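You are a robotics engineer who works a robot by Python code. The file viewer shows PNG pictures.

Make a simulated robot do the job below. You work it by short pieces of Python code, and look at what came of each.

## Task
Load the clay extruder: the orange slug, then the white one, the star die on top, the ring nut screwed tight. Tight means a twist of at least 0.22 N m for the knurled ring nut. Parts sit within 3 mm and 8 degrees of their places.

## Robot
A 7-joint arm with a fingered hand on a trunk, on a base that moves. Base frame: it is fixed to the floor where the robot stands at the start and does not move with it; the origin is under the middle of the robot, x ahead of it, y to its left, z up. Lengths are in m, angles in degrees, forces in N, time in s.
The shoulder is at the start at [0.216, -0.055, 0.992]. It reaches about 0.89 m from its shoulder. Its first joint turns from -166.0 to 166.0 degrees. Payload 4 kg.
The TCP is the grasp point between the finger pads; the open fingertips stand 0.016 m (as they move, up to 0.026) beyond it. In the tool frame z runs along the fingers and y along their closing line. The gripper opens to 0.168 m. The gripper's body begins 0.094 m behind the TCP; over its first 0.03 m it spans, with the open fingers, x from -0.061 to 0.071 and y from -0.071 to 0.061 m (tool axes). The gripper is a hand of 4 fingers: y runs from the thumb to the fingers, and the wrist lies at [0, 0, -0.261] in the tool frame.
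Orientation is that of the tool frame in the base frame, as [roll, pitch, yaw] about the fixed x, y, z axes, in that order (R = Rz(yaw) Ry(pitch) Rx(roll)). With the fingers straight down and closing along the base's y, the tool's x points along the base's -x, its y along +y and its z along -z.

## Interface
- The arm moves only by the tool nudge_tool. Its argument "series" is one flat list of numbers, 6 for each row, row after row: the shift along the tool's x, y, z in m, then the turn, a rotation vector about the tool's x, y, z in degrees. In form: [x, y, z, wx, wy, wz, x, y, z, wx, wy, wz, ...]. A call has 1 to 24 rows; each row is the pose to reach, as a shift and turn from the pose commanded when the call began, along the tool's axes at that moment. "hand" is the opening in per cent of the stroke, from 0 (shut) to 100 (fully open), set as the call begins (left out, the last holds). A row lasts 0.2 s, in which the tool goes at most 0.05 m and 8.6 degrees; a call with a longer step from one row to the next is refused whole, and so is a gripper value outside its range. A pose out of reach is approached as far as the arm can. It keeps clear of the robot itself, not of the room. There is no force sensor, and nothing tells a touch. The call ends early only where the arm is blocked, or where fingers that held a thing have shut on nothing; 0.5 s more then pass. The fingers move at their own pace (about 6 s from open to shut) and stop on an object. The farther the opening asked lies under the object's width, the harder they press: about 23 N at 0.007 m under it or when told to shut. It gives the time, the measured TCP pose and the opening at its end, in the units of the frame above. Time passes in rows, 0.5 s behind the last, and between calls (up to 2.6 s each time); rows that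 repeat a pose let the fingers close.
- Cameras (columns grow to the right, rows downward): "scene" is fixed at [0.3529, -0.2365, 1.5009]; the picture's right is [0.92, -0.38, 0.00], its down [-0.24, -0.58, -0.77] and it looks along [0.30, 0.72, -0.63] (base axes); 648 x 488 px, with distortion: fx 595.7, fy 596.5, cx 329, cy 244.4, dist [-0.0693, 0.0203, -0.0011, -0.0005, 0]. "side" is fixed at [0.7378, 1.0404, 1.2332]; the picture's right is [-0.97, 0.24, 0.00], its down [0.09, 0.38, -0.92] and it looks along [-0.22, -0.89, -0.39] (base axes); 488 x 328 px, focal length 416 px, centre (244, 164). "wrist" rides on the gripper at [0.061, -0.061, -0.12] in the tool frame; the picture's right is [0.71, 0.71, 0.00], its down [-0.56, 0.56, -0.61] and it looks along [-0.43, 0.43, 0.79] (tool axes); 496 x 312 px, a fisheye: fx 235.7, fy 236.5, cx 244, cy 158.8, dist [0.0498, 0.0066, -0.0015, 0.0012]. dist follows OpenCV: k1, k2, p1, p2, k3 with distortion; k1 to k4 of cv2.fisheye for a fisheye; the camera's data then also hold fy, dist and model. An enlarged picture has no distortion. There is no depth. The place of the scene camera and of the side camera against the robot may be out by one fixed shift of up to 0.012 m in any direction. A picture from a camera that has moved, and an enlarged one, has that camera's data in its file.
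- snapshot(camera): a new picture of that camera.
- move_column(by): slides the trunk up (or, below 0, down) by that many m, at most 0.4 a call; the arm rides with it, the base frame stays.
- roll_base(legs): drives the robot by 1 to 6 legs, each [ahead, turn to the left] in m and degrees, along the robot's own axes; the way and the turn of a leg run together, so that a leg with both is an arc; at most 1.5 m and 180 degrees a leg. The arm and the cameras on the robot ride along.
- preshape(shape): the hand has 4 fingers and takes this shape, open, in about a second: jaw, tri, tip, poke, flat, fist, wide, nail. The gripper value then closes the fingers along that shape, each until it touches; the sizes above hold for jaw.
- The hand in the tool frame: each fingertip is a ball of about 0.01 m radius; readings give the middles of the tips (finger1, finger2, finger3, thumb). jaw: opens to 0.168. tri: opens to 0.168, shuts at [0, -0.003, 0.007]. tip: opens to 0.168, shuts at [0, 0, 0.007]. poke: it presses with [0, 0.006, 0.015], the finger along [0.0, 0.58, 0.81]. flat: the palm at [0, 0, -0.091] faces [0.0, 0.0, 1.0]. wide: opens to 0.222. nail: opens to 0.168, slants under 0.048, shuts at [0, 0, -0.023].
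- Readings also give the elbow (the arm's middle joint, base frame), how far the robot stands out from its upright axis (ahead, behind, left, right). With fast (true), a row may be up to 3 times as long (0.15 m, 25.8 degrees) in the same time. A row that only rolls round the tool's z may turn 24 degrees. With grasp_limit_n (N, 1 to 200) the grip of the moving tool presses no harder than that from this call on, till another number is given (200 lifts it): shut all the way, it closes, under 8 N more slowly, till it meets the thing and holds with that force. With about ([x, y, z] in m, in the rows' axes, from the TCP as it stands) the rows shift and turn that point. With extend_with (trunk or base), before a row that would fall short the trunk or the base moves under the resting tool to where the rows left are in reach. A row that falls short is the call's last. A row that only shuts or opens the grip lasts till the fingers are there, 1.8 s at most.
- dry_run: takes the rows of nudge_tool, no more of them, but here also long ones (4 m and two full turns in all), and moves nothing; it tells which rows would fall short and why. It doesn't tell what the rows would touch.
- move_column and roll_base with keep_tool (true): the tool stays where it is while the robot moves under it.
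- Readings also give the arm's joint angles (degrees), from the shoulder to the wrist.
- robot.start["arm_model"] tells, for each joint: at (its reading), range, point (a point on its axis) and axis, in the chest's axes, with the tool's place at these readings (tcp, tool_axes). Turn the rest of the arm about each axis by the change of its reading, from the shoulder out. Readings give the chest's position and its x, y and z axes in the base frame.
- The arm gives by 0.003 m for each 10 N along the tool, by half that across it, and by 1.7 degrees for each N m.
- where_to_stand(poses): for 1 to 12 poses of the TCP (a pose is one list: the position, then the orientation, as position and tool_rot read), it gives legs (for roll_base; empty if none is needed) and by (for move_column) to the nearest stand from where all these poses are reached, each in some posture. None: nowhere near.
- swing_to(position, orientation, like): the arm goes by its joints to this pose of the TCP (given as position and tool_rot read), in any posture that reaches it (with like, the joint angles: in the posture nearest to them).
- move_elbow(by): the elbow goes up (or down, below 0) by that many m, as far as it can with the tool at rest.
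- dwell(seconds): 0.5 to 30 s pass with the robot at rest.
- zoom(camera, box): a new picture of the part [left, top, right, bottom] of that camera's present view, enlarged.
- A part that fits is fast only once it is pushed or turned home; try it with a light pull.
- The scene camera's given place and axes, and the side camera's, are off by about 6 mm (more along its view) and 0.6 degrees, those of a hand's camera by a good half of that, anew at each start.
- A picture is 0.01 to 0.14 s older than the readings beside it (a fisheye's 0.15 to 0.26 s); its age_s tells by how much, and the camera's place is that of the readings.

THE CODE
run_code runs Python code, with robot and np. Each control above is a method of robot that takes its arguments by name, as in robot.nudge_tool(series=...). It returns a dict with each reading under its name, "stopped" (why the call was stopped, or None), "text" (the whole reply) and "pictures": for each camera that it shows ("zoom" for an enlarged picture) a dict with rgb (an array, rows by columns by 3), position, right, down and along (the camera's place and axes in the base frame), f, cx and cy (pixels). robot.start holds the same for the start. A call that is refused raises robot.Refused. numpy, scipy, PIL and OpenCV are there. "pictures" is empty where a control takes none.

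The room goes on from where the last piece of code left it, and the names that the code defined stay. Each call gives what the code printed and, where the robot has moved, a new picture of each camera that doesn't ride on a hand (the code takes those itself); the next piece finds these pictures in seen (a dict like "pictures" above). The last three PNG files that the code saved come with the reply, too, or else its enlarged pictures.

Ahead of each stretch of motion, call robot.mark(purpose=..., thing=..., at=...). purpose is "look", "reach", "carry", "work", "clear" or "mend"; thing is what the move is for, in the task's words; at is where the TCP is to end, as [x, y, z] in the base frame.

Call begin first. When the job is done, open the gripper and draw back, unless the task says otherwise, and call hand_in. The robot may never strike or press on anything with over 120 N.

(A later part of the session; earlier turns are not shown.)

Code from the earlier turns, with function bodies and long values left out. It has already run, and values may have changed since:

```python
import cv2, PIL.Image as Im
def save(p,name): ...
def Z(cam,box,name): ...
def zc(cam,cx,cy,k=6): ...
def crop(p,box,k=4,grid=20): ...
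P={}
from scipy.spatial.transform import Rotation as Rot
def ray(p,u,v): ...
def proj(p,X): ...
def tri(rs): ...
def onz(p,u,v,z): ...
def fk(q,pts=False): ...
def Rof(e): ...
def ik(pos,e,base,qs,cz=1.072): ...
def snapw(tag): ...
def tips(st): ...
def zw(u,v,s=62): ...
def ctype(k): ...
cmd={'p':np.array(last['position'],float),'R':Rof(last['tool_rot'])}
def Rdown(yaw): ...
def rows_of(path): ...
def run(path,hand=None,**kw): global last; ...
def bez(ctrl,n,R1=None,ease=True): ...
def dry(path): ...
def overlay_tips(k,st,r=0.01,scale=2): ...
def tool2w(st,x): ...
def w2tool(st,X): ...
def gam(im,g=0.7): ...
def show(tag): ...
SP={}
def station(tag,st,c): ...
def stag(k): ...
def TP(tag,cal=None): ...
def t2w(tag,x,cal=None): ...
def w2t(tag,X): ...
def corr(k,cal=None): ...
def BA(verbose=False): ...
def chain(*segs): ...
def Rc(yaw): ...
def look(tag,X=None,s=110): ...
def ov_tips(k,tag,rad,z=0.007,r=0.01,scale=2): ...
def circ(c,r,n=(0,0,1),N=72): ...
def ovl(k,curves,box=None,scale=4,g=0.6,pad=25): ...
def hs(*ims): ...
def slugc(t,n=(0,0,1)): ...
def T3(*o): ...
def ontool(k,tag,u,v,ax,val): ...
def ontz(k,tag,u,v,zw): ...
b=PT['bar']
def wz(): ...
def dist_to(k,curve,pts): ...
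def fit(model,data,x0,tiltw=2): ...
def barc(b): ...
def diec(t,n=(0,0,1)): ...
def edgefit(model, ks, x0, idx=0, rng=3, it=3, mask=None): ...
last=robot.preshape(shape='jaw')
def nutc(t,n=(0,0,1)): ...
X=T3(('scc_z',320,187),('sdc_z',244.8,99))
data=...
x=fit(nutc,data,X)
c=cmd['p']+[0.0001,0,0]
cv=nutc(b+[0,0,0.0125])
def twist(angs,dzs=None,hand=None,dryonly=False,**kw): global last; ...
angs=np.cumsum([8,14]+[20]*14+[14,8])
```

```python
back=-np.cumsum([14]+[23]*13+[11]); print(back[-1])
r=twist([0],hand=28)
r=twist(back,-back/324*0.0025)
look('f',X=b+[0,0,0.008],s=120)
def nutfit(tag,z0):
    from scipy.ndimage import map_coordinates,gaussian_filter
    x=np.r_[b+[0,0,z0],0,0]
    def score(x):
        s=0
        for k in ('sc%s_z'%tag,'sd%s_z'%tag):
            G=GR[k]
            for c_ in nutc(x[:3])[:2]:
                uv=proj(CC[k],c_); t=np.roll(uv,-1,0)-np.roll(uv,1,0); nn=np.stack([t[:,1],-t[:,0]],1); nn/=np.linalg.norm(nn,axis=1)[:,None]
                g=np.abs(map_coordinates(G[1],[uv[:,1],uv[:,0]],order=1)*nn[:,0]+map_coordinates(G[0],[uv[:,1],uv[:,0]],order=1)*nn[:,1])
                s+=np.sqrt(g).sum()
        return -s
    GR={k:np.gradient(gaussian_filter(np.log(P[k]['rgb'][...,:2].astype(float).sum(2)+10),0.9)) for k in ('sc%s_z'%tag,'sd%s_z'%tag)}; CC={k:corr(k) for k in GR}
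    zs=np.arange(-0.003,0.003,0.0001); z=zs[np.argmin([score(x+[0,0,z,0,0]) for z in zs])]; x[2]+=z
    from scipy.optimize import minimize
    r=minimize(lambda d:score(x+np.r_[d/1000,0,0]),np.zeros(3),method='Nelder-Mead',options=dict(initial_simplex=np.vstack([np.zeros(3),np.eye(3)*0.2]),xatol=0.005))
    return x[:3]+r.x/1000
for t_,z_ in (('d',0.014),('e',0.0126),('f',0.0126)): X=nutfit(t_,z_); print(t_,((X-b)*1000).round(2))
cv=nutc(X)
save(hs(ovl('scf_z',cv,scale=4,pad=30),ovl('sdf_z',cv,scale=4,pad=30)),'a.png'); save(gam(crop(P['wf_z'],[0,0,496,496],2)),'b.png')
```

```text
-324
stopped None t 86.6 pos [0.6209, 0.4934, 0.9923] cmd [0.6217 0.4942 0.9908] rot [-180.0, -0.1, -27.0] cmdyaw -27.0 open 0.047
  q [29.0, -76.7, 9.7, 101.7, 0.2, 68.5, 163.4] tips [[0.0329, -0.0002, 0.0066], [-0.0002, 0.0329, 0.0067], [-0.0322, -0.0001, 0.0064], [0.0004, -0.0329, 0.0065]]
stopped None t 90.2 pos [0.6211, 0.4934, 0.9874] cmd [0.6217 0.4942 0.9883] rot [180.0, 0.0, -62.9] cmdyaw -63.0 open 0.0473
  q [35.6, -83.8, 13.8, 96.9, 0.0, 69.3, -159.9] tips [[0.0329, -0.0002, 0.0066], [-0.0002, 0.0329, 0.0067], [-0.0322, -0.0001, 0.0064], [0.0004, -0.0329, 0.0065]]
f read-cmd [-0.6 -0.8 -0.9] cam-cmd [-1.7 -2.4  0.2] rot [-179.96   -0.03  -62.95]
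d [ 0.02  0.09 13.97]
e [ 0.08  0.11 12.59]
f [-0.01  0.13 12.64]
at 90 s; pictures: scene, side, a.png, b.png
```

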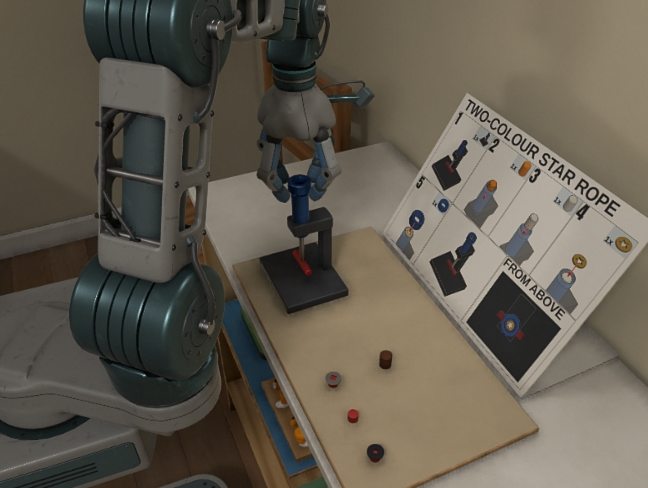

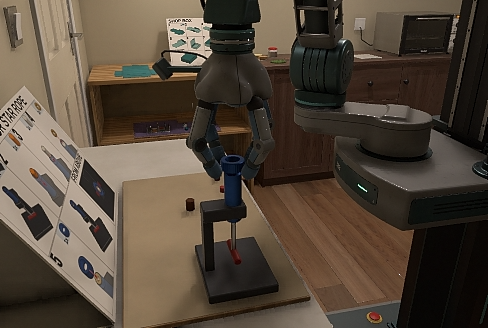

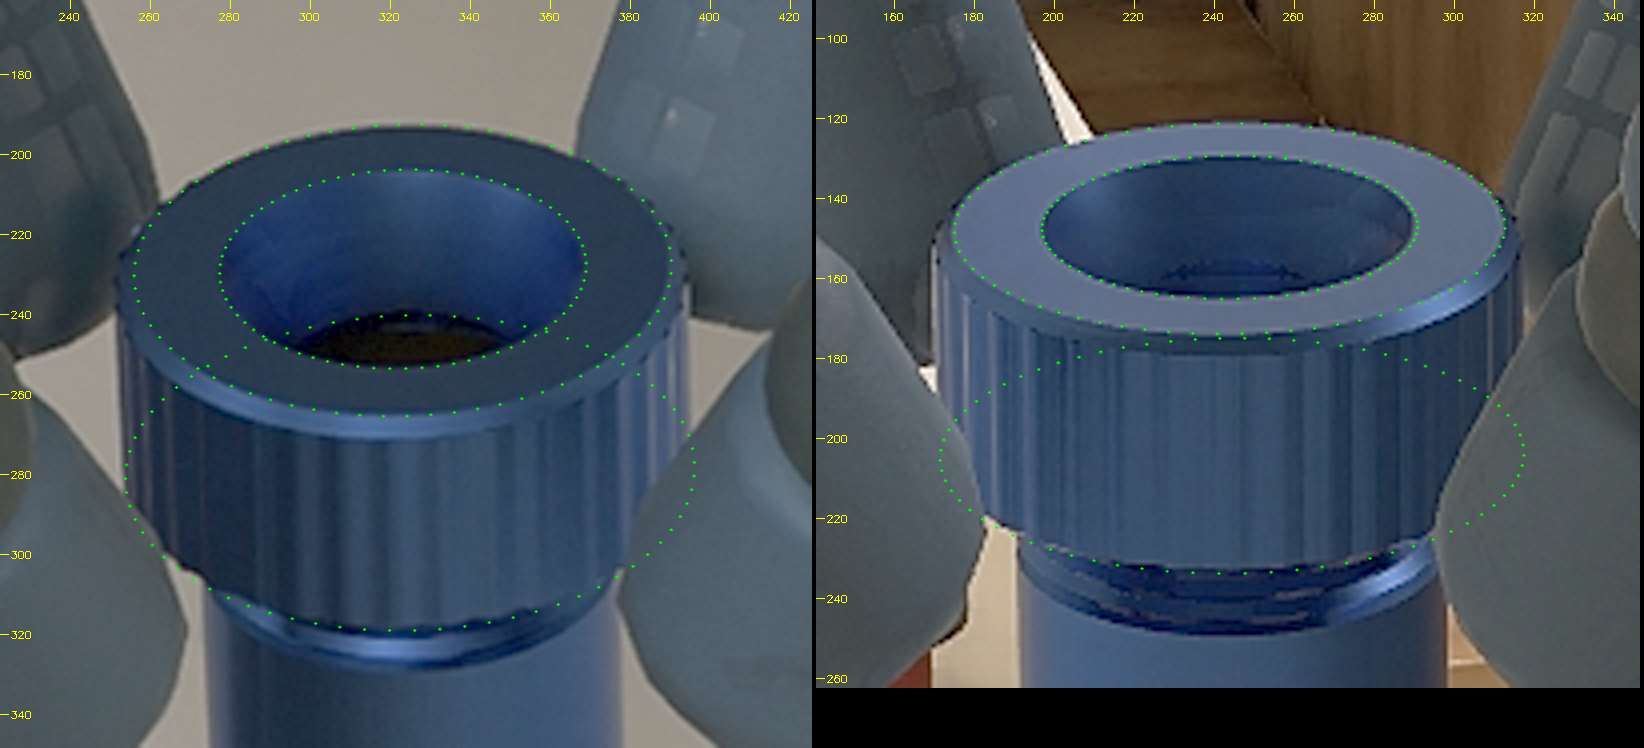

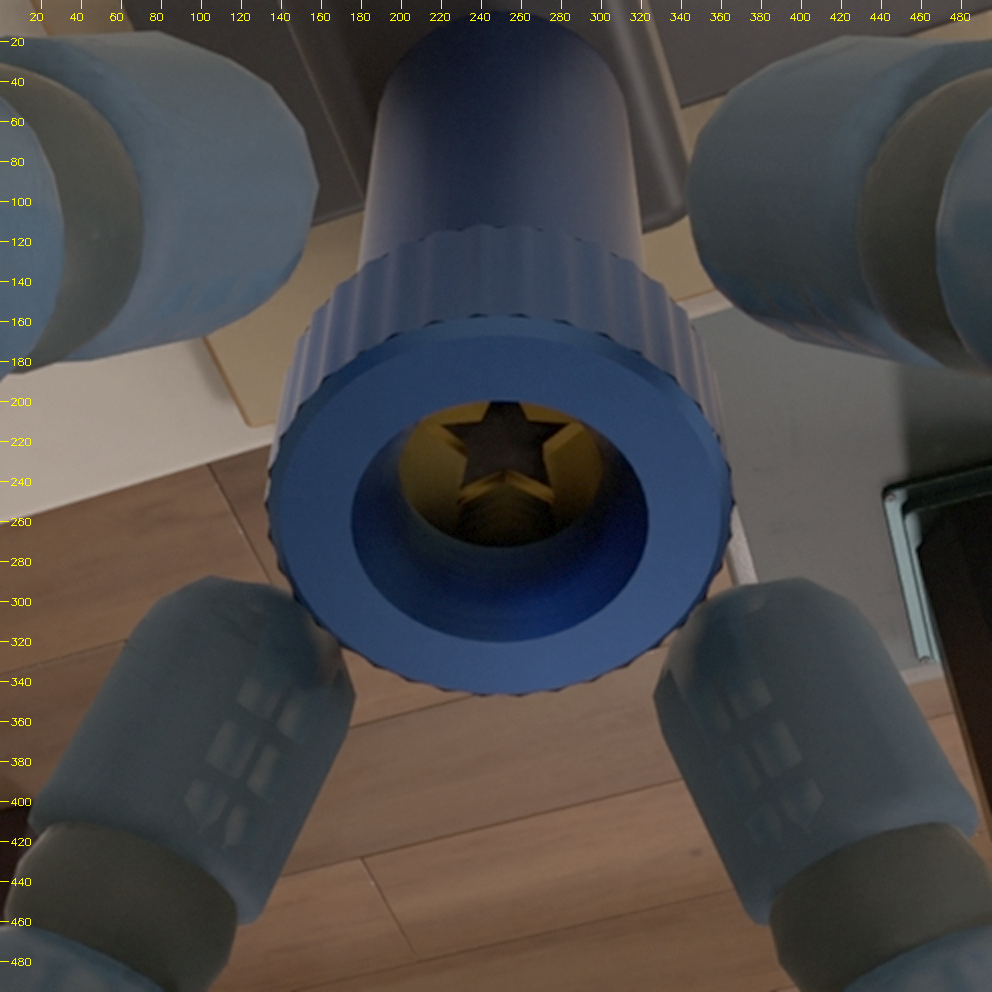

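```python
Xf=X
for dz in (0.0075,0.008,0.0085,0.009,0.0095):
    print(dz,'scene r',(np.linalg.norm((onz(corr('scf_z'),324.5,239,Xf[2]-dz)-Xf)[:2])*1000).round(2), 'side r',(np.linalg.norm((onz(corr('sdf_z'),244.5,155.7,Xf[2]-dz)-Xf)[:2])*1000).round(2))
for z in (-0.003,-0.002,-0.001): print(z,ontool('wf_z','f',249.7,260,2,z),np.linalg.norm(ontool('wf_z','f',175.5,260,2,z)-ontool('wf_z','f',324,260,2,z))/2)
c0=(ontool('wf_z','f',249.7,200,2,-0.002)+ontool('wf_z','f',249.7,320,2,-0.002))/2
for dz in (0.0075,0.008,0.0085,0.009): print(dz,np.linalg.norm((ontool('wf_z','f',250,272.5,2,-0.002+dz)-c0)[:2]),np.linalg.norm(ontool('wf_z','f',199,231,2,-0.002+dz)-ontool('wf_z','f',301,231,2,-0.002+dz))/2)
P['sd_ref']=zc('side',240,285); P['sc_ref']=zc('scene',305,285)
def standmove():
    out=[]
    for k,p in (('sd_ref',zc('side',240,285)),('sc_ref',zc('scene',305,285))):
        A=cv2.cvtColor(P[k]['rgb'],cv2.COLOR_RGB2GRAY);B=cv2.cvtColor(p['rgb'],cv2.COLOR_RGB2GRAY)
        pts=proj(corr(k),[[0.6765,0.4257,0.79],[0.5688,0.4247,0.79]] if k[1]=='c' else [[0.674,0.5633,0.79],[0.5657,0.5608,0.79]]).astype(np.float32)[:,None]
        A=(255*(cv2.GaussianBlur(A,(0,0),1)>0.62*np.percentile(A,80))).astype(np.uint8);B=(255*(cv2.GaussianBlur(B,(0,0),1)>0.62*np.percentile(B,80))).astype(np.uint8)
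        q,_,_=cv2.calcOpticalFlowPyrLK(cv2.GaussianBlur(A,(0,0),2),cv2.GaussianBlur(B,(0,0),2),pts,None,winSize=(41,41))
        out+=list(np.linalg.norm(q-pts,axis=2).ravel()*0.26)
    return np.round(out,2)
print(standmove())
```

```text
0.0075 scene r 6.75 side r 12.39
0.008 scene r 7.53 side r 13.59
0.0085 scene r 8.3 side r 14.79
0.009 scene r 9.08 side r 15.98
0.0095 scene r 9.85 side r 17.18
-0.003 [ 0.0016 -0.0019 -0.003 ] 0.011337561702637264
-0.002 [ 0.0011 -0.0014 -0.002 ] 0.01143591629801326
-0.001 [ 0.0006 -0.0009 -0.001 ] 0.011534270893389258
0.0075 0.007426565545075608 0.008167800870751099
0.008 0.007799083721691214 0.008200796137112117
0.0085 0.008171602841283685 0.008233791403473138
0.009 0.008544122780513136 0.008266786669834152
[0.   0.01 0.01 0.03]
at 90 s; pictures: 277_zoom.png, 278_zoom.png, 279_zoom.png
```

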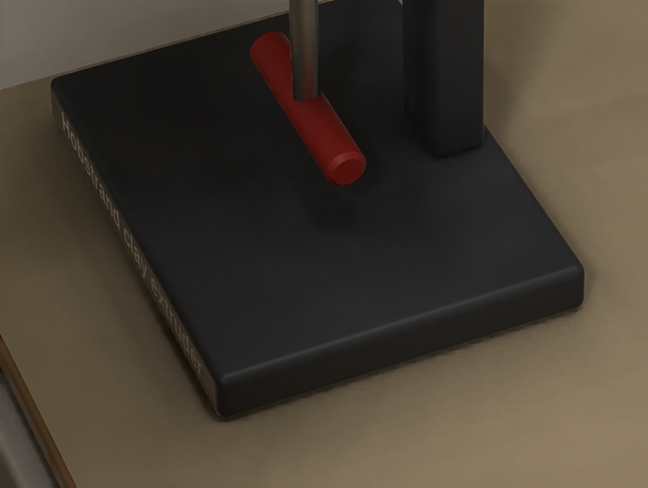

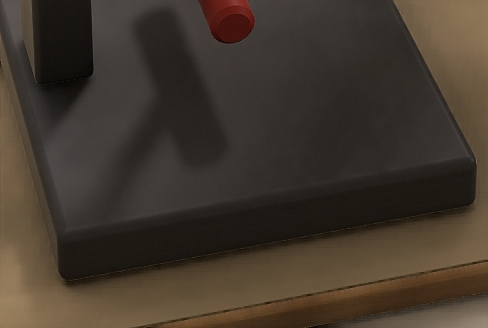

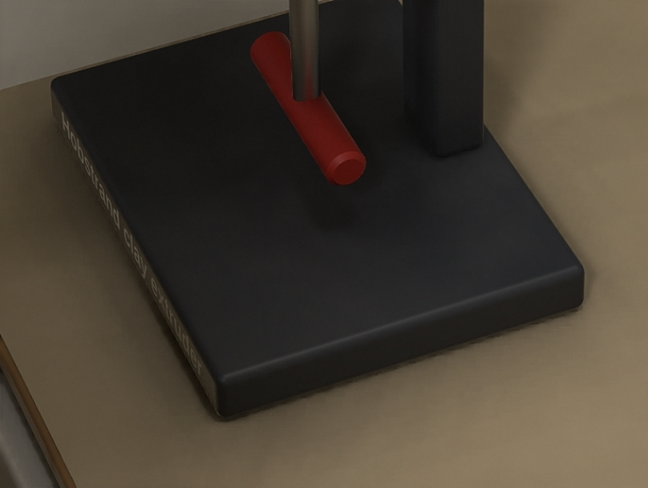

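```python
c=cmd['p']+[0.0006,0,0]
r=run([(c,cmd['R'])]*3,hand=0,grasp_limit_n=10)
r=twist(angs,angs/360*0.0015)
print('stand',standmove())
r=twist([0],hand=28)
r=twist(back)
look('g',X=b+[0,0,0.008],s=120)
X=nutfit('g',0.0113); print(((X-b)*1000).round(2))
cv=nutc(X)
save(hs(ovl('scg_z',cv,scale=4,pad=30),ovl('sdg_z',cv,scale=4,pad=30)),'a.png'); save(gam(crop(P['wg_z'],[0,0,496,496],2)),'b.png')
```

```text
stopped None t 92.2 pos [0.6226, 0.4928, 0.9897] cmd [0.6223 0.4942 0.9883] rot [-180.0, 0.0, -63.2] open 0.0331
  q [35.5, -83.5, 13.9, 96.7, 0.0, 69.4, -159.7] tips [[0.0247, -0.0003, 0.0054], [0.0001, 0.0254, 0.0055], [-0.0247, -0.0008, 0.0055], [0.0, -0.0241, 0.0069]] chest [0.1706, 0.316, 1.0712]
stopped None t 96.3 pos [0.6229, 0.4942, 0.9882] cmd [0.6223 0.4942 0.987 ] rot [-179.8, -0.1, -27.4] cmdyaw -27.0 open 0.0331
  q [30.8, -78.7, 11.1, 100.8, 0.2, 68.1, 164.0] tips [[0.0243, -0.0003, 0.0061], [0.0001, 0.0254, 0.0055], [-0.0247, -0.0008, 0.0055], [-0.0001, -0.0253, 0.0066]]
stand [0.13 0.12 0.04 0.07]
stopped None t 97.2 pos [0.6223, 0.4948, 0.9876] cmd [0.6223 0.4942 0.987 ] rot [180.0, -0.1, -27.1] cmdyaw -27.0 open 0.0473
  q [30.8, -78.7, 11.1, 100.8, 0.2, 68.2, 163.9] tips [[0.0327, -0.0005, 0.0072], [-0.0003, 0.0337, 0.0073], [-0.0312, 0.0007, 0.0069], [-0.0001, -0.0333, 0.0053]]
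stopped None t 100.6 pos [0.6213, 0.4938, 0.9875] cmd [0.6223 0.4942 0.987 ] rot [179.9, 0.0, -62.9] cmdyaw -63.0 open 0.0473
  q [36.4, -84.4, 14.6, 96.0, -0.1, 69.6, -159.9] tips [[0.0327, -0.0005, 0.0072], [-0.0003, 0.0337, 0.0073], [-0.0328, -0.0003, 0.0078], [-0.0002, -0.0337, 0.0071]]
g read-cmd [-1.  -0.4  0.5] cam-cmd [-1.2 -1.9  1.6] rot [179.85  -0.03 -62.87]
[-0.07  0.17 11.31]
at 101 s; pictures: scene, side, a.png, b.png
```

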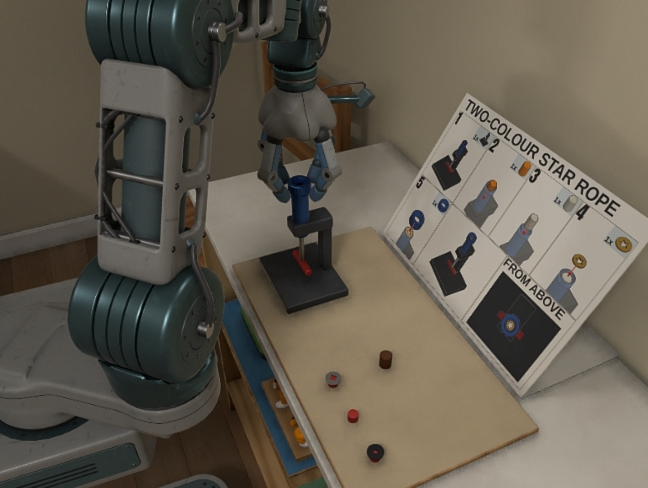

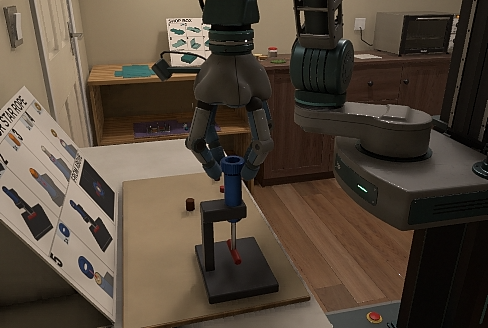

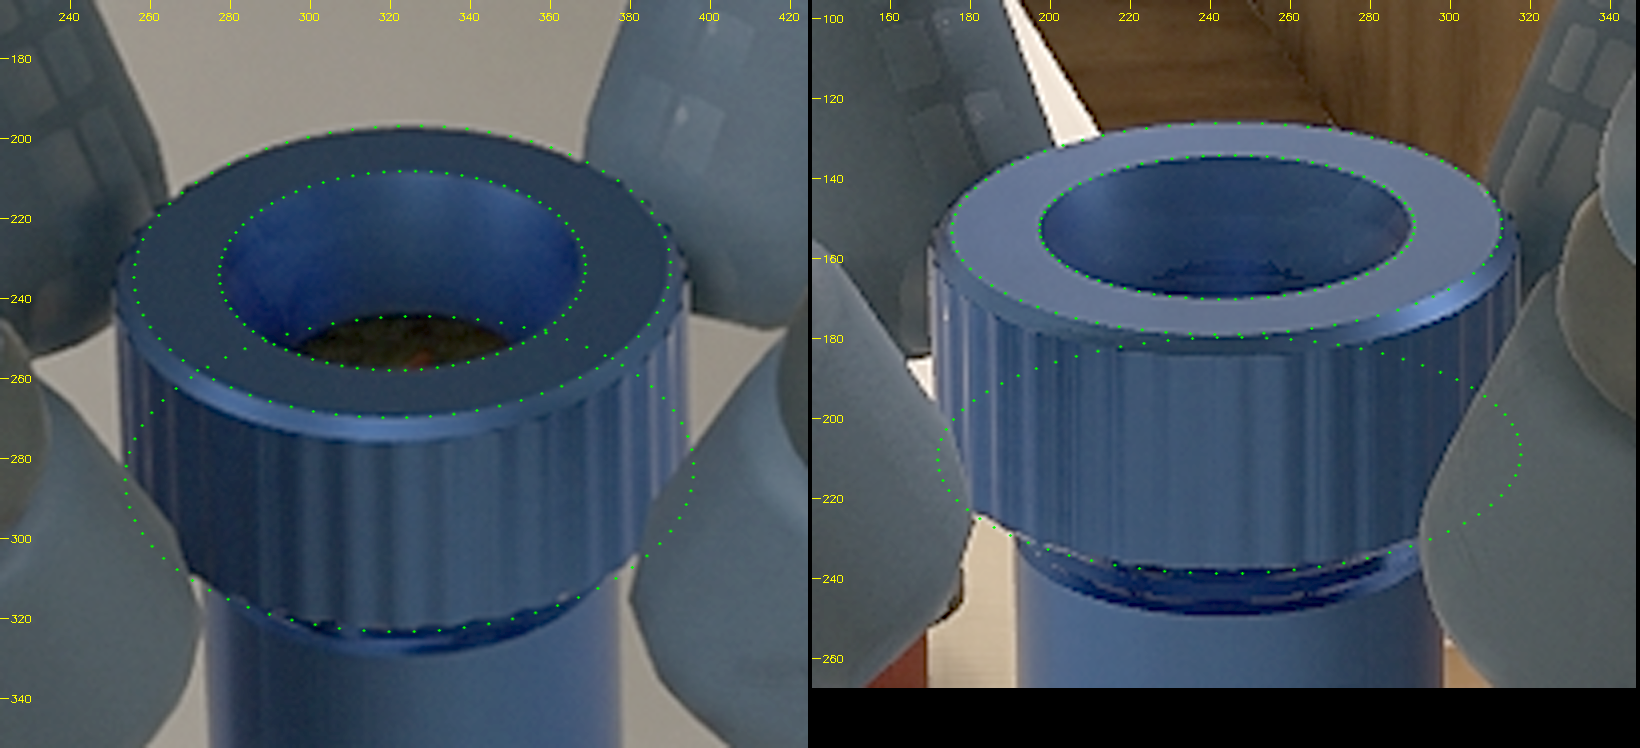

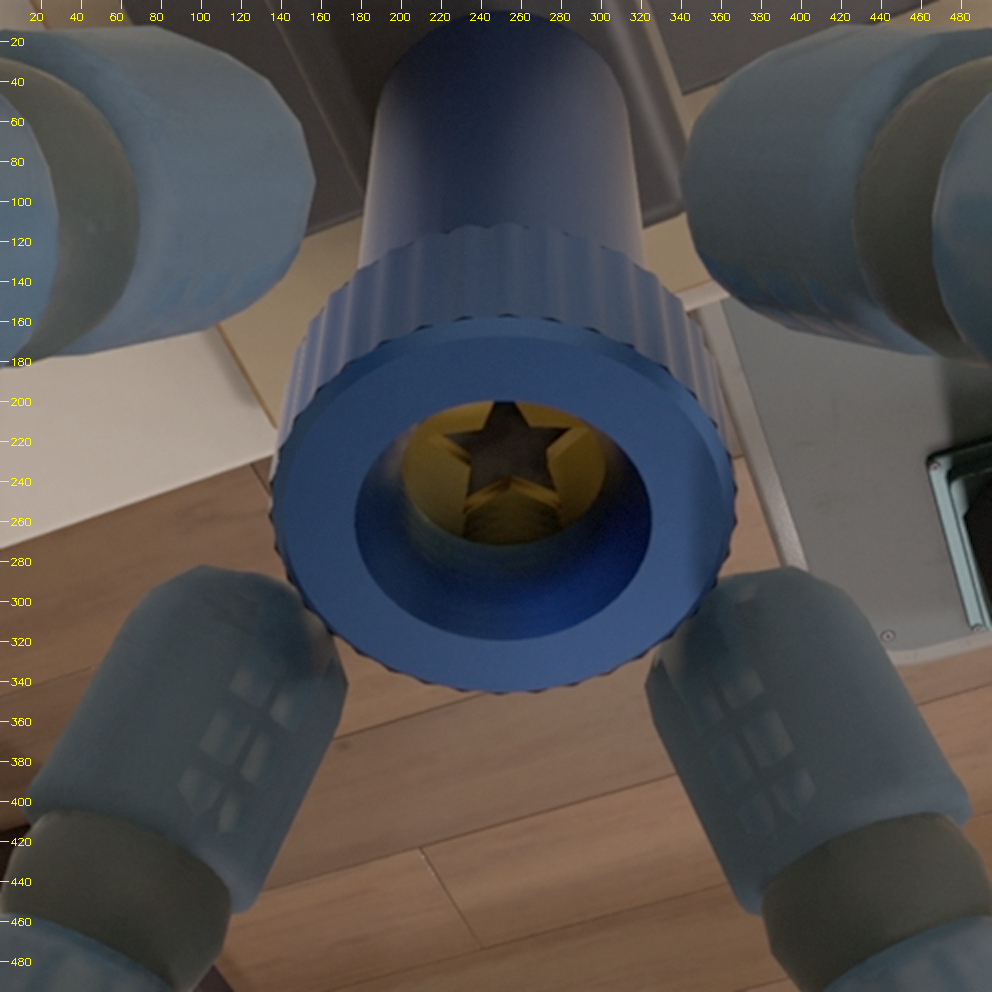

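```python
c=cmd['p']+[0,0.0002,0]
r=run([(c,cmd['R'])]*3,hand=0,grasp_limit_n=10)
r=twist(angs,angs/360*0.0015)
print('stand',standmove())
look('h',X=b+[0,0,0.008],s=120)
X=nutfit('h',0.010); print(((X-b)*1000).round(2))
cv=nutc(X)
save(hs(ovl('sch_z',cv,scale=4,pad=30),ovl('sdh_z',cv,scale=4,pad=30)),'a.png'); save(gam(crop(P['wh_z'],[0,0,496,496],2)),'b.png')
```

```text
stopped None t 102.2 pos [0.6218, 0.495, 0.988] cmd [0.6223 0.4944 0.987 ] rot [179.9, 0.0, -63.2] open 0.0309
  q [36.3, -84.6, 14.5, 96.1, -0.1, 69.5, -159.5] tips [[0.0244, 0.0001, 0.006], [0.0003, 0.0237, 0.0065], [-0.0236, -0.0001, 0.0071], [-0.0004, -0.0237, 0.0061]] chest [0.171, 0.3168, 1.0703]
stopped None t 106.3 pos [0.6212, 0.4923, 0.9869] cmd [0.6223 0.4944 0.9857] rot [-180.0, 0.2, -27.1] cmdyaw -27.0 open 0.0313
  q [31.0, -78.7, 11.3, 100.9, -0.3, 67.8, 163.9] tips [[0.0244, 0.0001, 0.006], [0.0003, 0.0237, 0.0065], [-0.0249, 0.0, 0.0065], [-0.0003, -0.0248, 0.0056]]
stand [0.27 0.15 0.1  0.07]
h read-cmd [-1.1 -2.1  1.2] cam-cmd [-1.3 -0.8 -0.5] rot [-179.98    0.09  -27.02]
[-0.14  0.13  9.94]
at 106 s; pictures: scene, side, a.png, b.png
```

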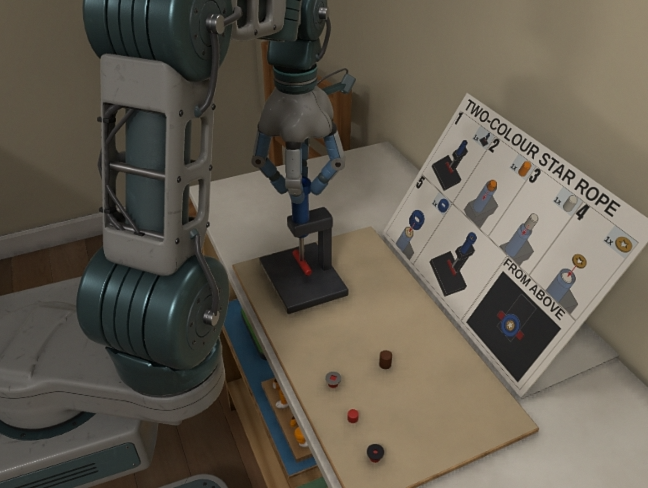

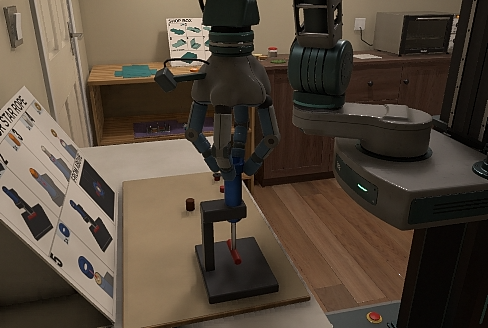

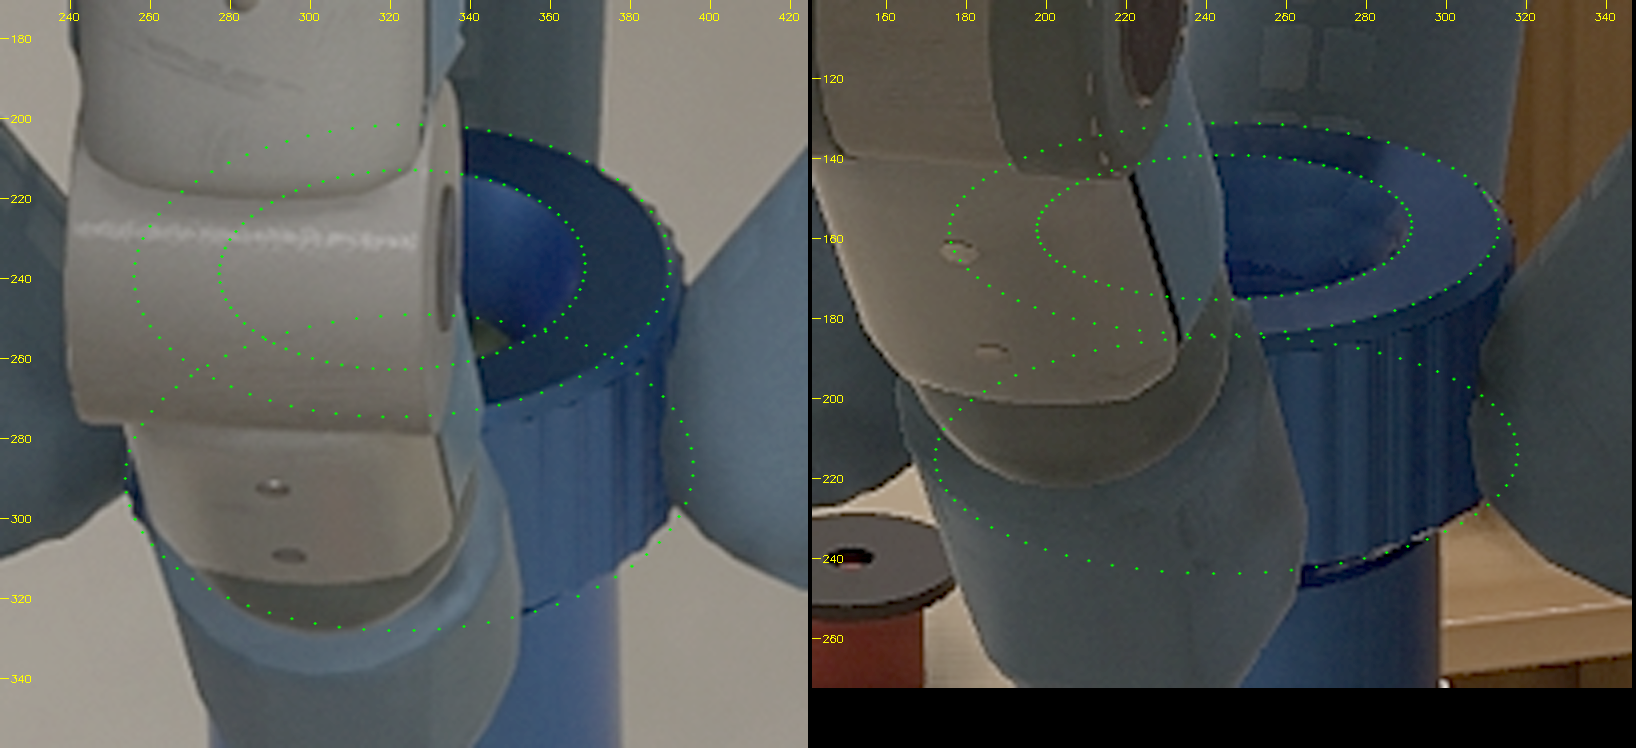

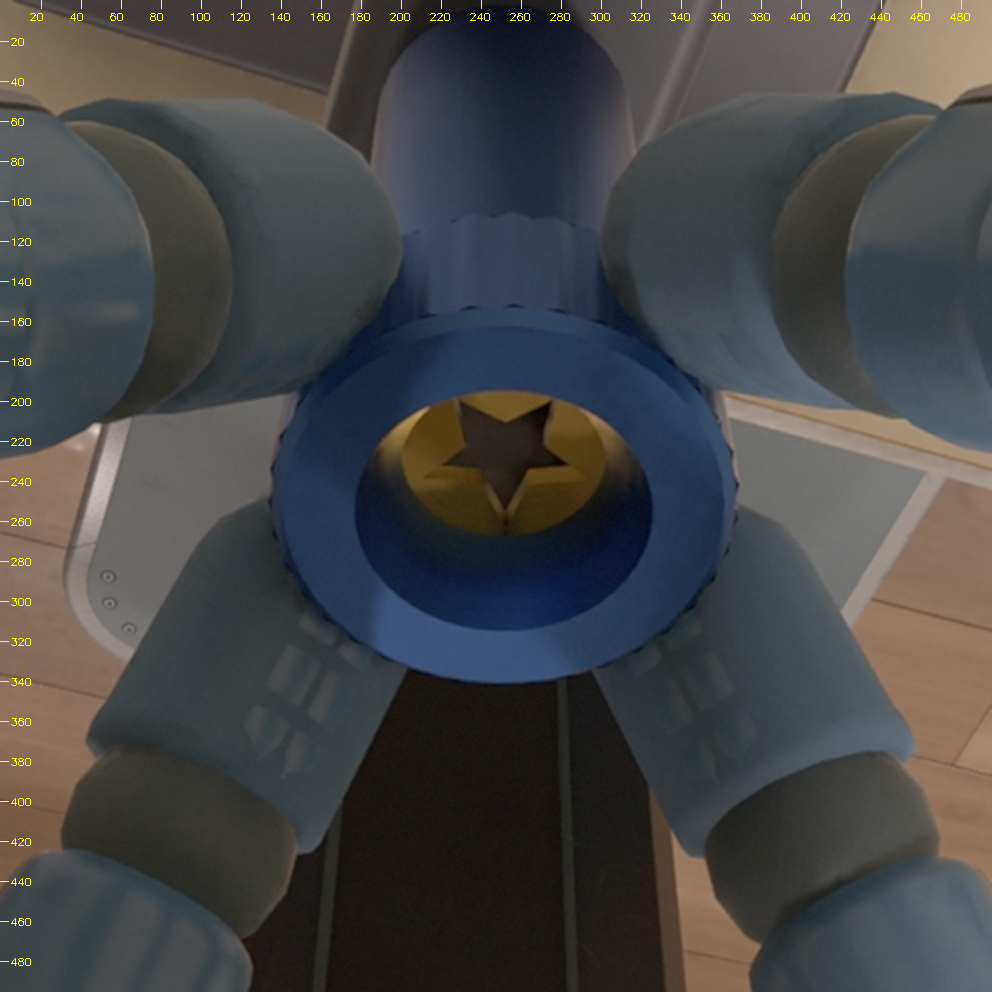

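```python
r=twist([0],hand=28)
bk=-np.cumsum([14]+[23]*11+[11]); print(bk[-1])
r=twist(bk)
r=twist([0,0,0],hand=0,grasp_limit_n=12)
STR=[]
def strip(tag):
    look(tag,X=b+[0,0,0.008],s=120)
    p=robot.zoom(camera='wrist',box=[205,108,285,188])['pictures']['zoom']; P['w%s_k'%tag]=p
    im=gam(crop(p,[60,20,440,170],3,20),0.55); STR.append(im)
    X=nutfit(tag,0.0096); yaw=Rot.from_matrix(cmd['R'].T@SP[tag]['R']).as_rotvec(degrees=True)[2]
    print(tag,'nut',((X-b)*1000).round(2),'stand',standmove(),'twist lag',round(-yaw,2))
strip('i')
a_=np.cumsum([8,16,18,14,8,2]); r=twist(a_,a_/360*0.0015+a_/66*0.001)
strip('j')
save(np.vstack(STR),'a.png')
```

```text
stopped None t 107.3 pos [0.6213, 0.4923, 0.9871] cmd [0.6223 0.4944 0.9857] rot [-180.0, 0.1, -26.8] cmdyaw -27.0 open 0.0469
  q [31.0, -78.7, 11.3, 100.9, -0.2, 67.9, 163.7] tips [[0.0325, -0.0006, 0.0072], [-0.0008, 0.0336, 0.0072], [-0.0328, -0.0008, 0.0067], [-0.0006, -0.033, 0.0066]]
-278
stopped None t 110.3 pos [0.6207, 0.4926, 0.9873] cmd [0.6223 0.4944 0.9857] rot [180.0, 0.1, -108.7] cmdyaw -109.0 open 0.0467
  q [38.8, -87.0, 16.0, 94.5, -0.3, 69.6, -113.7] tips [[0.0325, -0.0006, 0.0072], [-0.0008, 0.0336, 0.0072], [-0.0328, -0.0008, 0.0067], [-0.0006, -0.033, 0.0066]]
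stopped None t 111.8 pos [0.6221, 0.4937, 0.9872] cmd [0.6223 0.4944 0.9857] rot [179.9, 0.1, -109.1] cmdyaw -109.0 open 0.0319
  q [38.6, -86.8, 16.0, 94.4, -0.3, 69.6, -113.4] tips [[0.0246, -0.0001, 0.0057], [0.0003, 0.0231, 0.0071], [-0.0237, 0.0, 0.0067], [-0.0006, -0.0254, 0.006]]
i read-cmd [-0.2 -0.7  1.5] cam-cmd [-0.9 -2.3  1.8] rot [ 179.94   -0.   -109.07]
i nut [-0.14  0.25  9.94] stand [0.27 0.19 0.09 0.08] twist lag -0.07
stopped None t 113.3 pos [0.6211, 0.4946, 0.9856] cmd [0.6223 0.4944 0.9844] rot [-180.0, 0.3, -175.0] cmdyaw -175.0 open 0.0322
  q [36.1, -84.5, 14.3, 96.9, 0.6, 68.6, -48.1] tips [[0.0246, -0.0001, 0.0057], [0.0001, 0.0253, 0.0071], [-0.0237, 0.0, 0.0067], [-0.0006, -0.0254, 0.006]]
j read-cmd [-1.2  0.2  1.2] cam-cmd [-1.6 -2.   1.7] rot [-179.96    0.26 -175.05]
j nut [-0.27  0.12  9.61] stand [0.27 0.27 0.15 0.2 ] twist lag -0.05
at 113 s; pictures: scene, side, a.png
```

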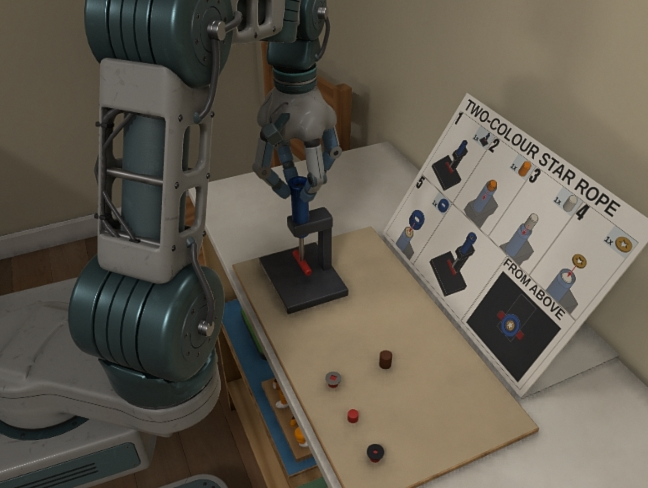

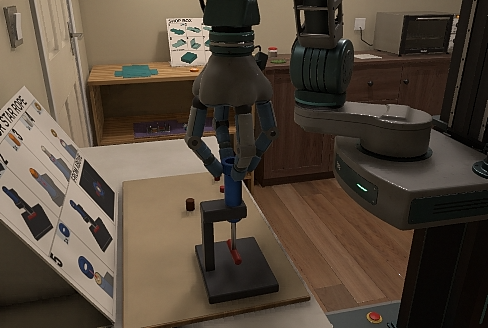

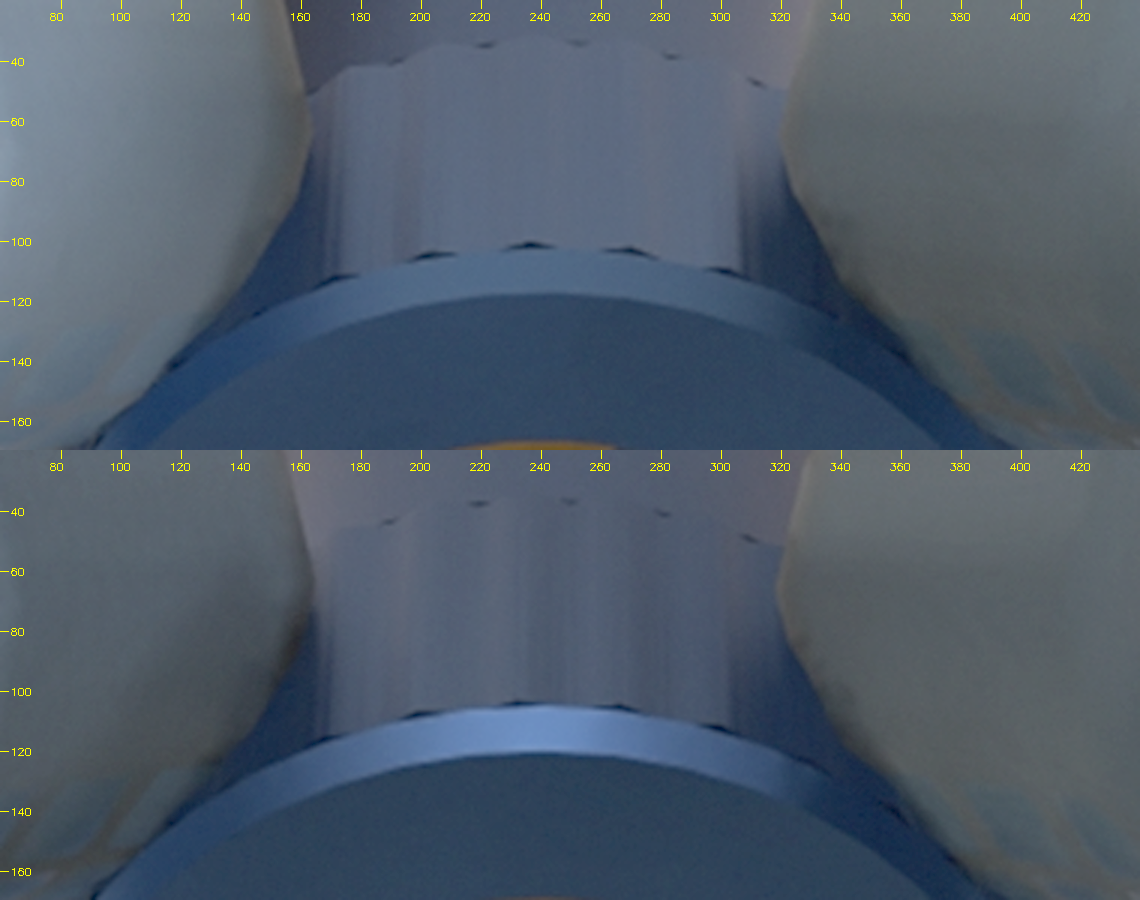

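```python
a_=np.cumsum([7,11,8,2]); r=twist(a_,a_/360*0.0015)
strip('k')
save(np.vstack(STR[-2:]),'a.png')
```

```text
stopped None t 114.3 pos [0.6214, 0.4945, 0.9855] cmd [0.6223 0.4944 0.9843] rot [179.7, 0.2, 157.0] cmdyaw 157.0 open 0.0322
  q [35.0, -83.2, 13.6, 97.9, 0.3, 68.2, -20.0] tips [[0.0246, -0.0001, 0.0057], [0.0001, 0.0253, 0.0071], [-0.0237, 0.0, 0.0067], [-0.0006, -0.0254, 0.006]]
k read-cmd [-0.9  0.1  1.2] cam-cmd [-2.7 -2.1  1.7] rot [179.72   0.21 156.95]
k nut [-0.36  0.25  9.58] stand [0.35 0.28 0.21 0.31] twist lag -0.05
at 114 s; pictures: scene, side, a.png
```

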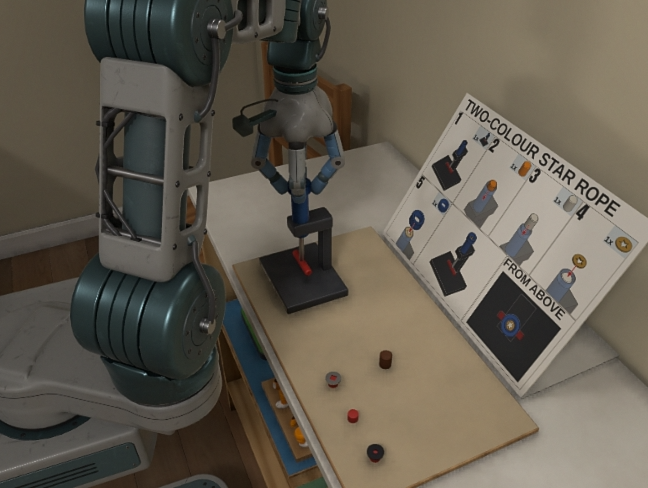

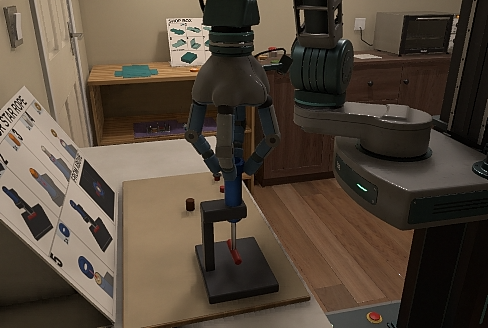

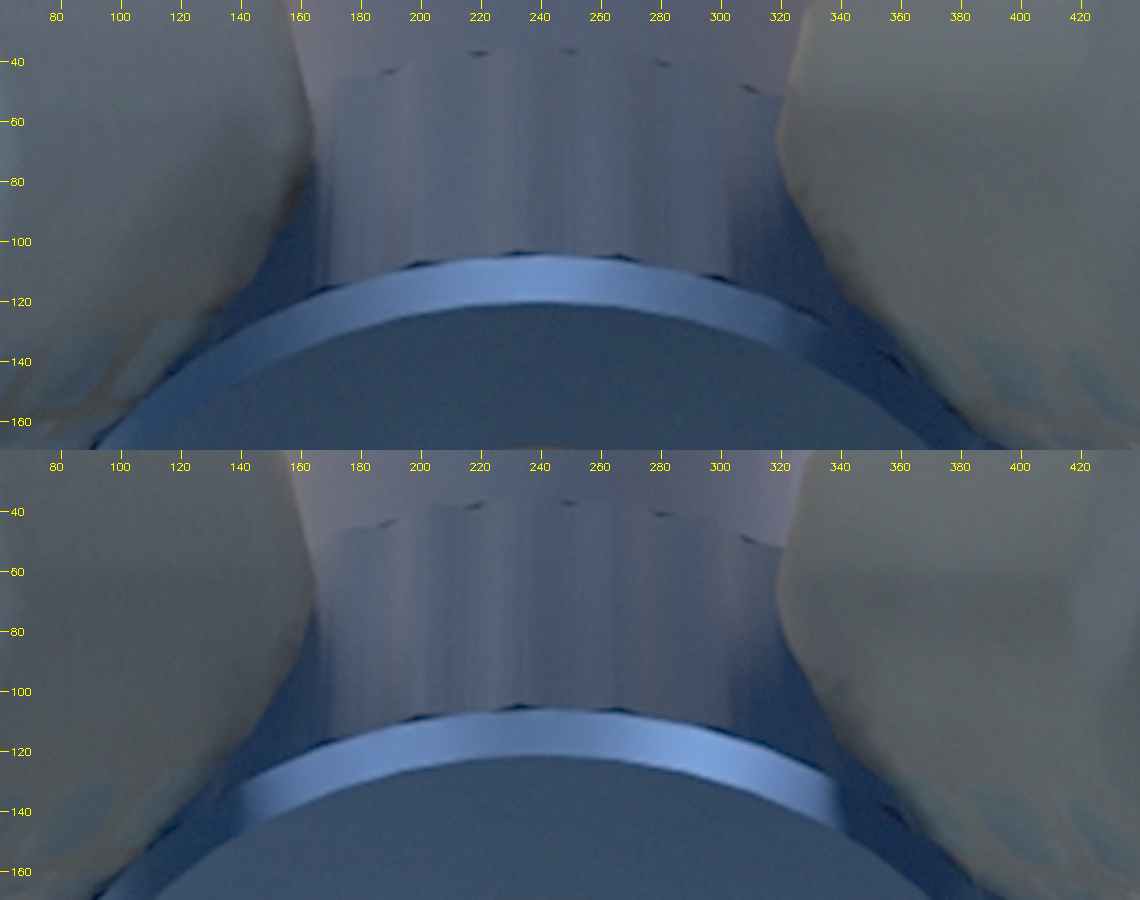

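```python
r=twist(a_,a_/360*0.0015+a_/28*0.0008)
strip('l')
save(np.vstack(STR[-2:]),'a.png')
```

```text
stopped None t 115.4 pos [0.6215, 0.4942, 0.9853] cmd [0.6223 0.4944 0.9833] rot [179.7, 0.2, 128.7] cmdyaw 129.0 open 0.032
  q [33.7, -81.9, 12.8, 99.0, 0.6, 67.9, 8.1] tips [[0.0246, -0.0001, 0.0057], [0.0001, 0.0253, 0.0071], [-0.0237, 0.0, 0.0067], [-0.0006, -0.0254, 0.006]]
l read-cmd [-0.8 -0.2  2. ] cam-cmd [-0.4 -1.9  1.6] rot [179.72   0.14 128.66]
l nut [-0.42  0.22  9.39] stand [0.47 0.44 0.25 0.35] twist lag -0.34
at 115 s; pictures: scene, side, a.png
```

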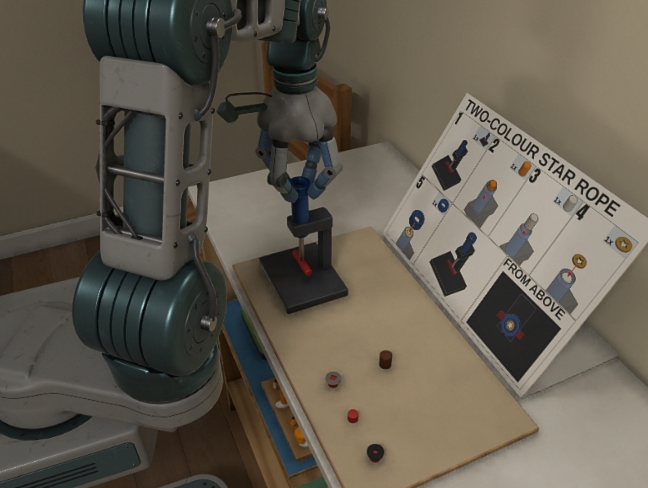

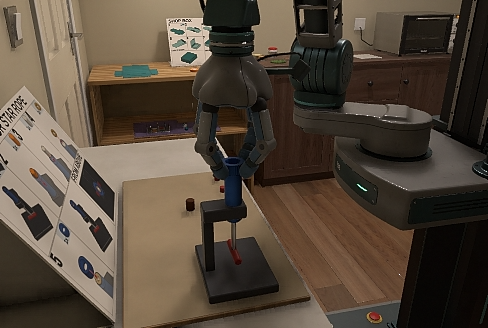

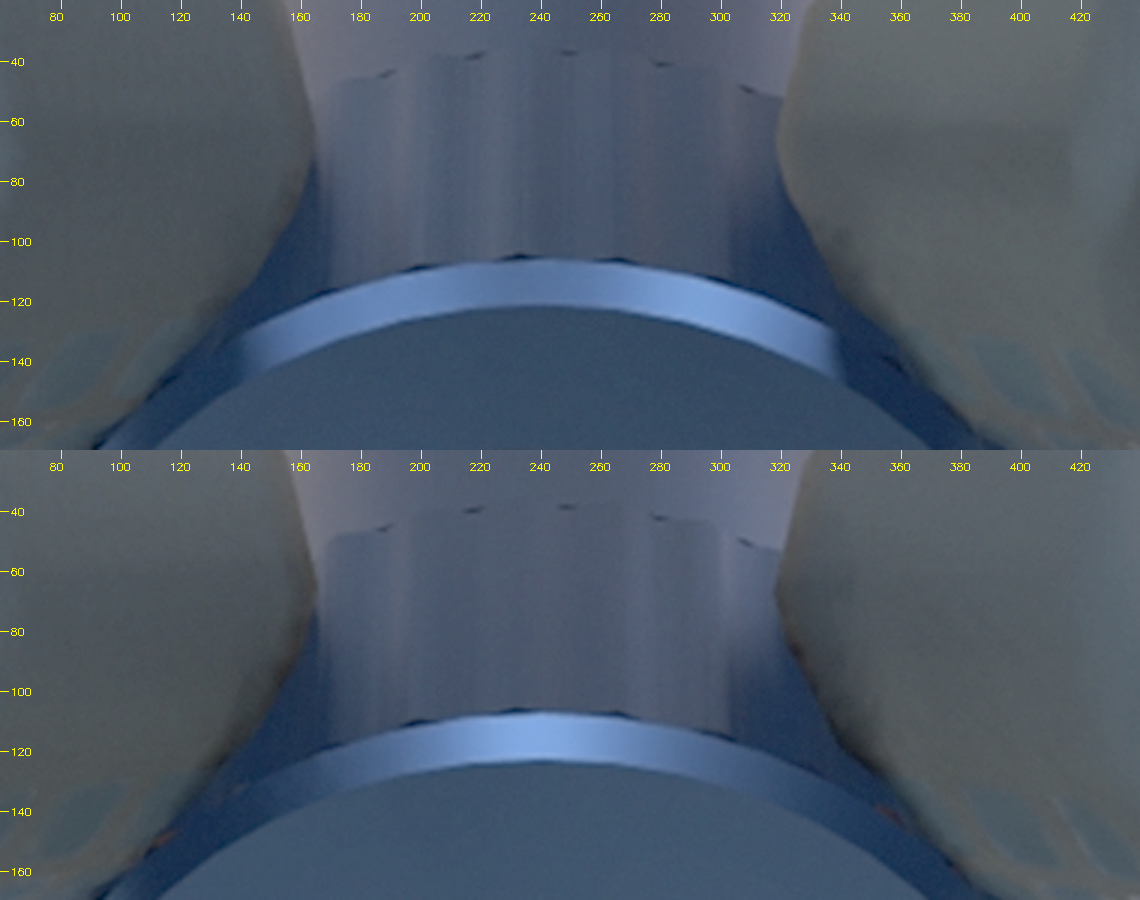

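```python
r=twist(a_,a_/360*0.0015)
strip('m')
save(np.vstack(STR[-2:]),'a.png'); save(hs(gam(crop(P['wl_k'],[130,150,370,370],3)),gam(crop(P['wm_k'],[130,150,370,370],3))),'b.png')
```

```text
stopped None t 116.4 pos [0.6228, 0.4924, 0.986] cmd [0.6223 0.4944 0.9832] rot [-180.0, -0.1, 101.3] cmdyaw 101.0 open 0.0315
  q [32.5, -80.2, 12.1, 99.9, -0.4, 67.9, 35.8] tips [[0.0246, -0.0001, 0.0057], [0.0001, 0.0253, 0.0071], [-0.0237, 0.0, 0.0067], [-0.0006, -0.0254, 0.006]]
m read-cmd [ 0.5 -2.   2.8] cam-cmd [-1.1 -1.4  1.4] rot [-179.96   -0.22  101.3 ]
m nut [-0.52  0.3   9.3 ] stand [0.46 0.47 0.26 0.35] twist lag 0.3
at 116 s; pictures: scene, side, a.png, b.png
```

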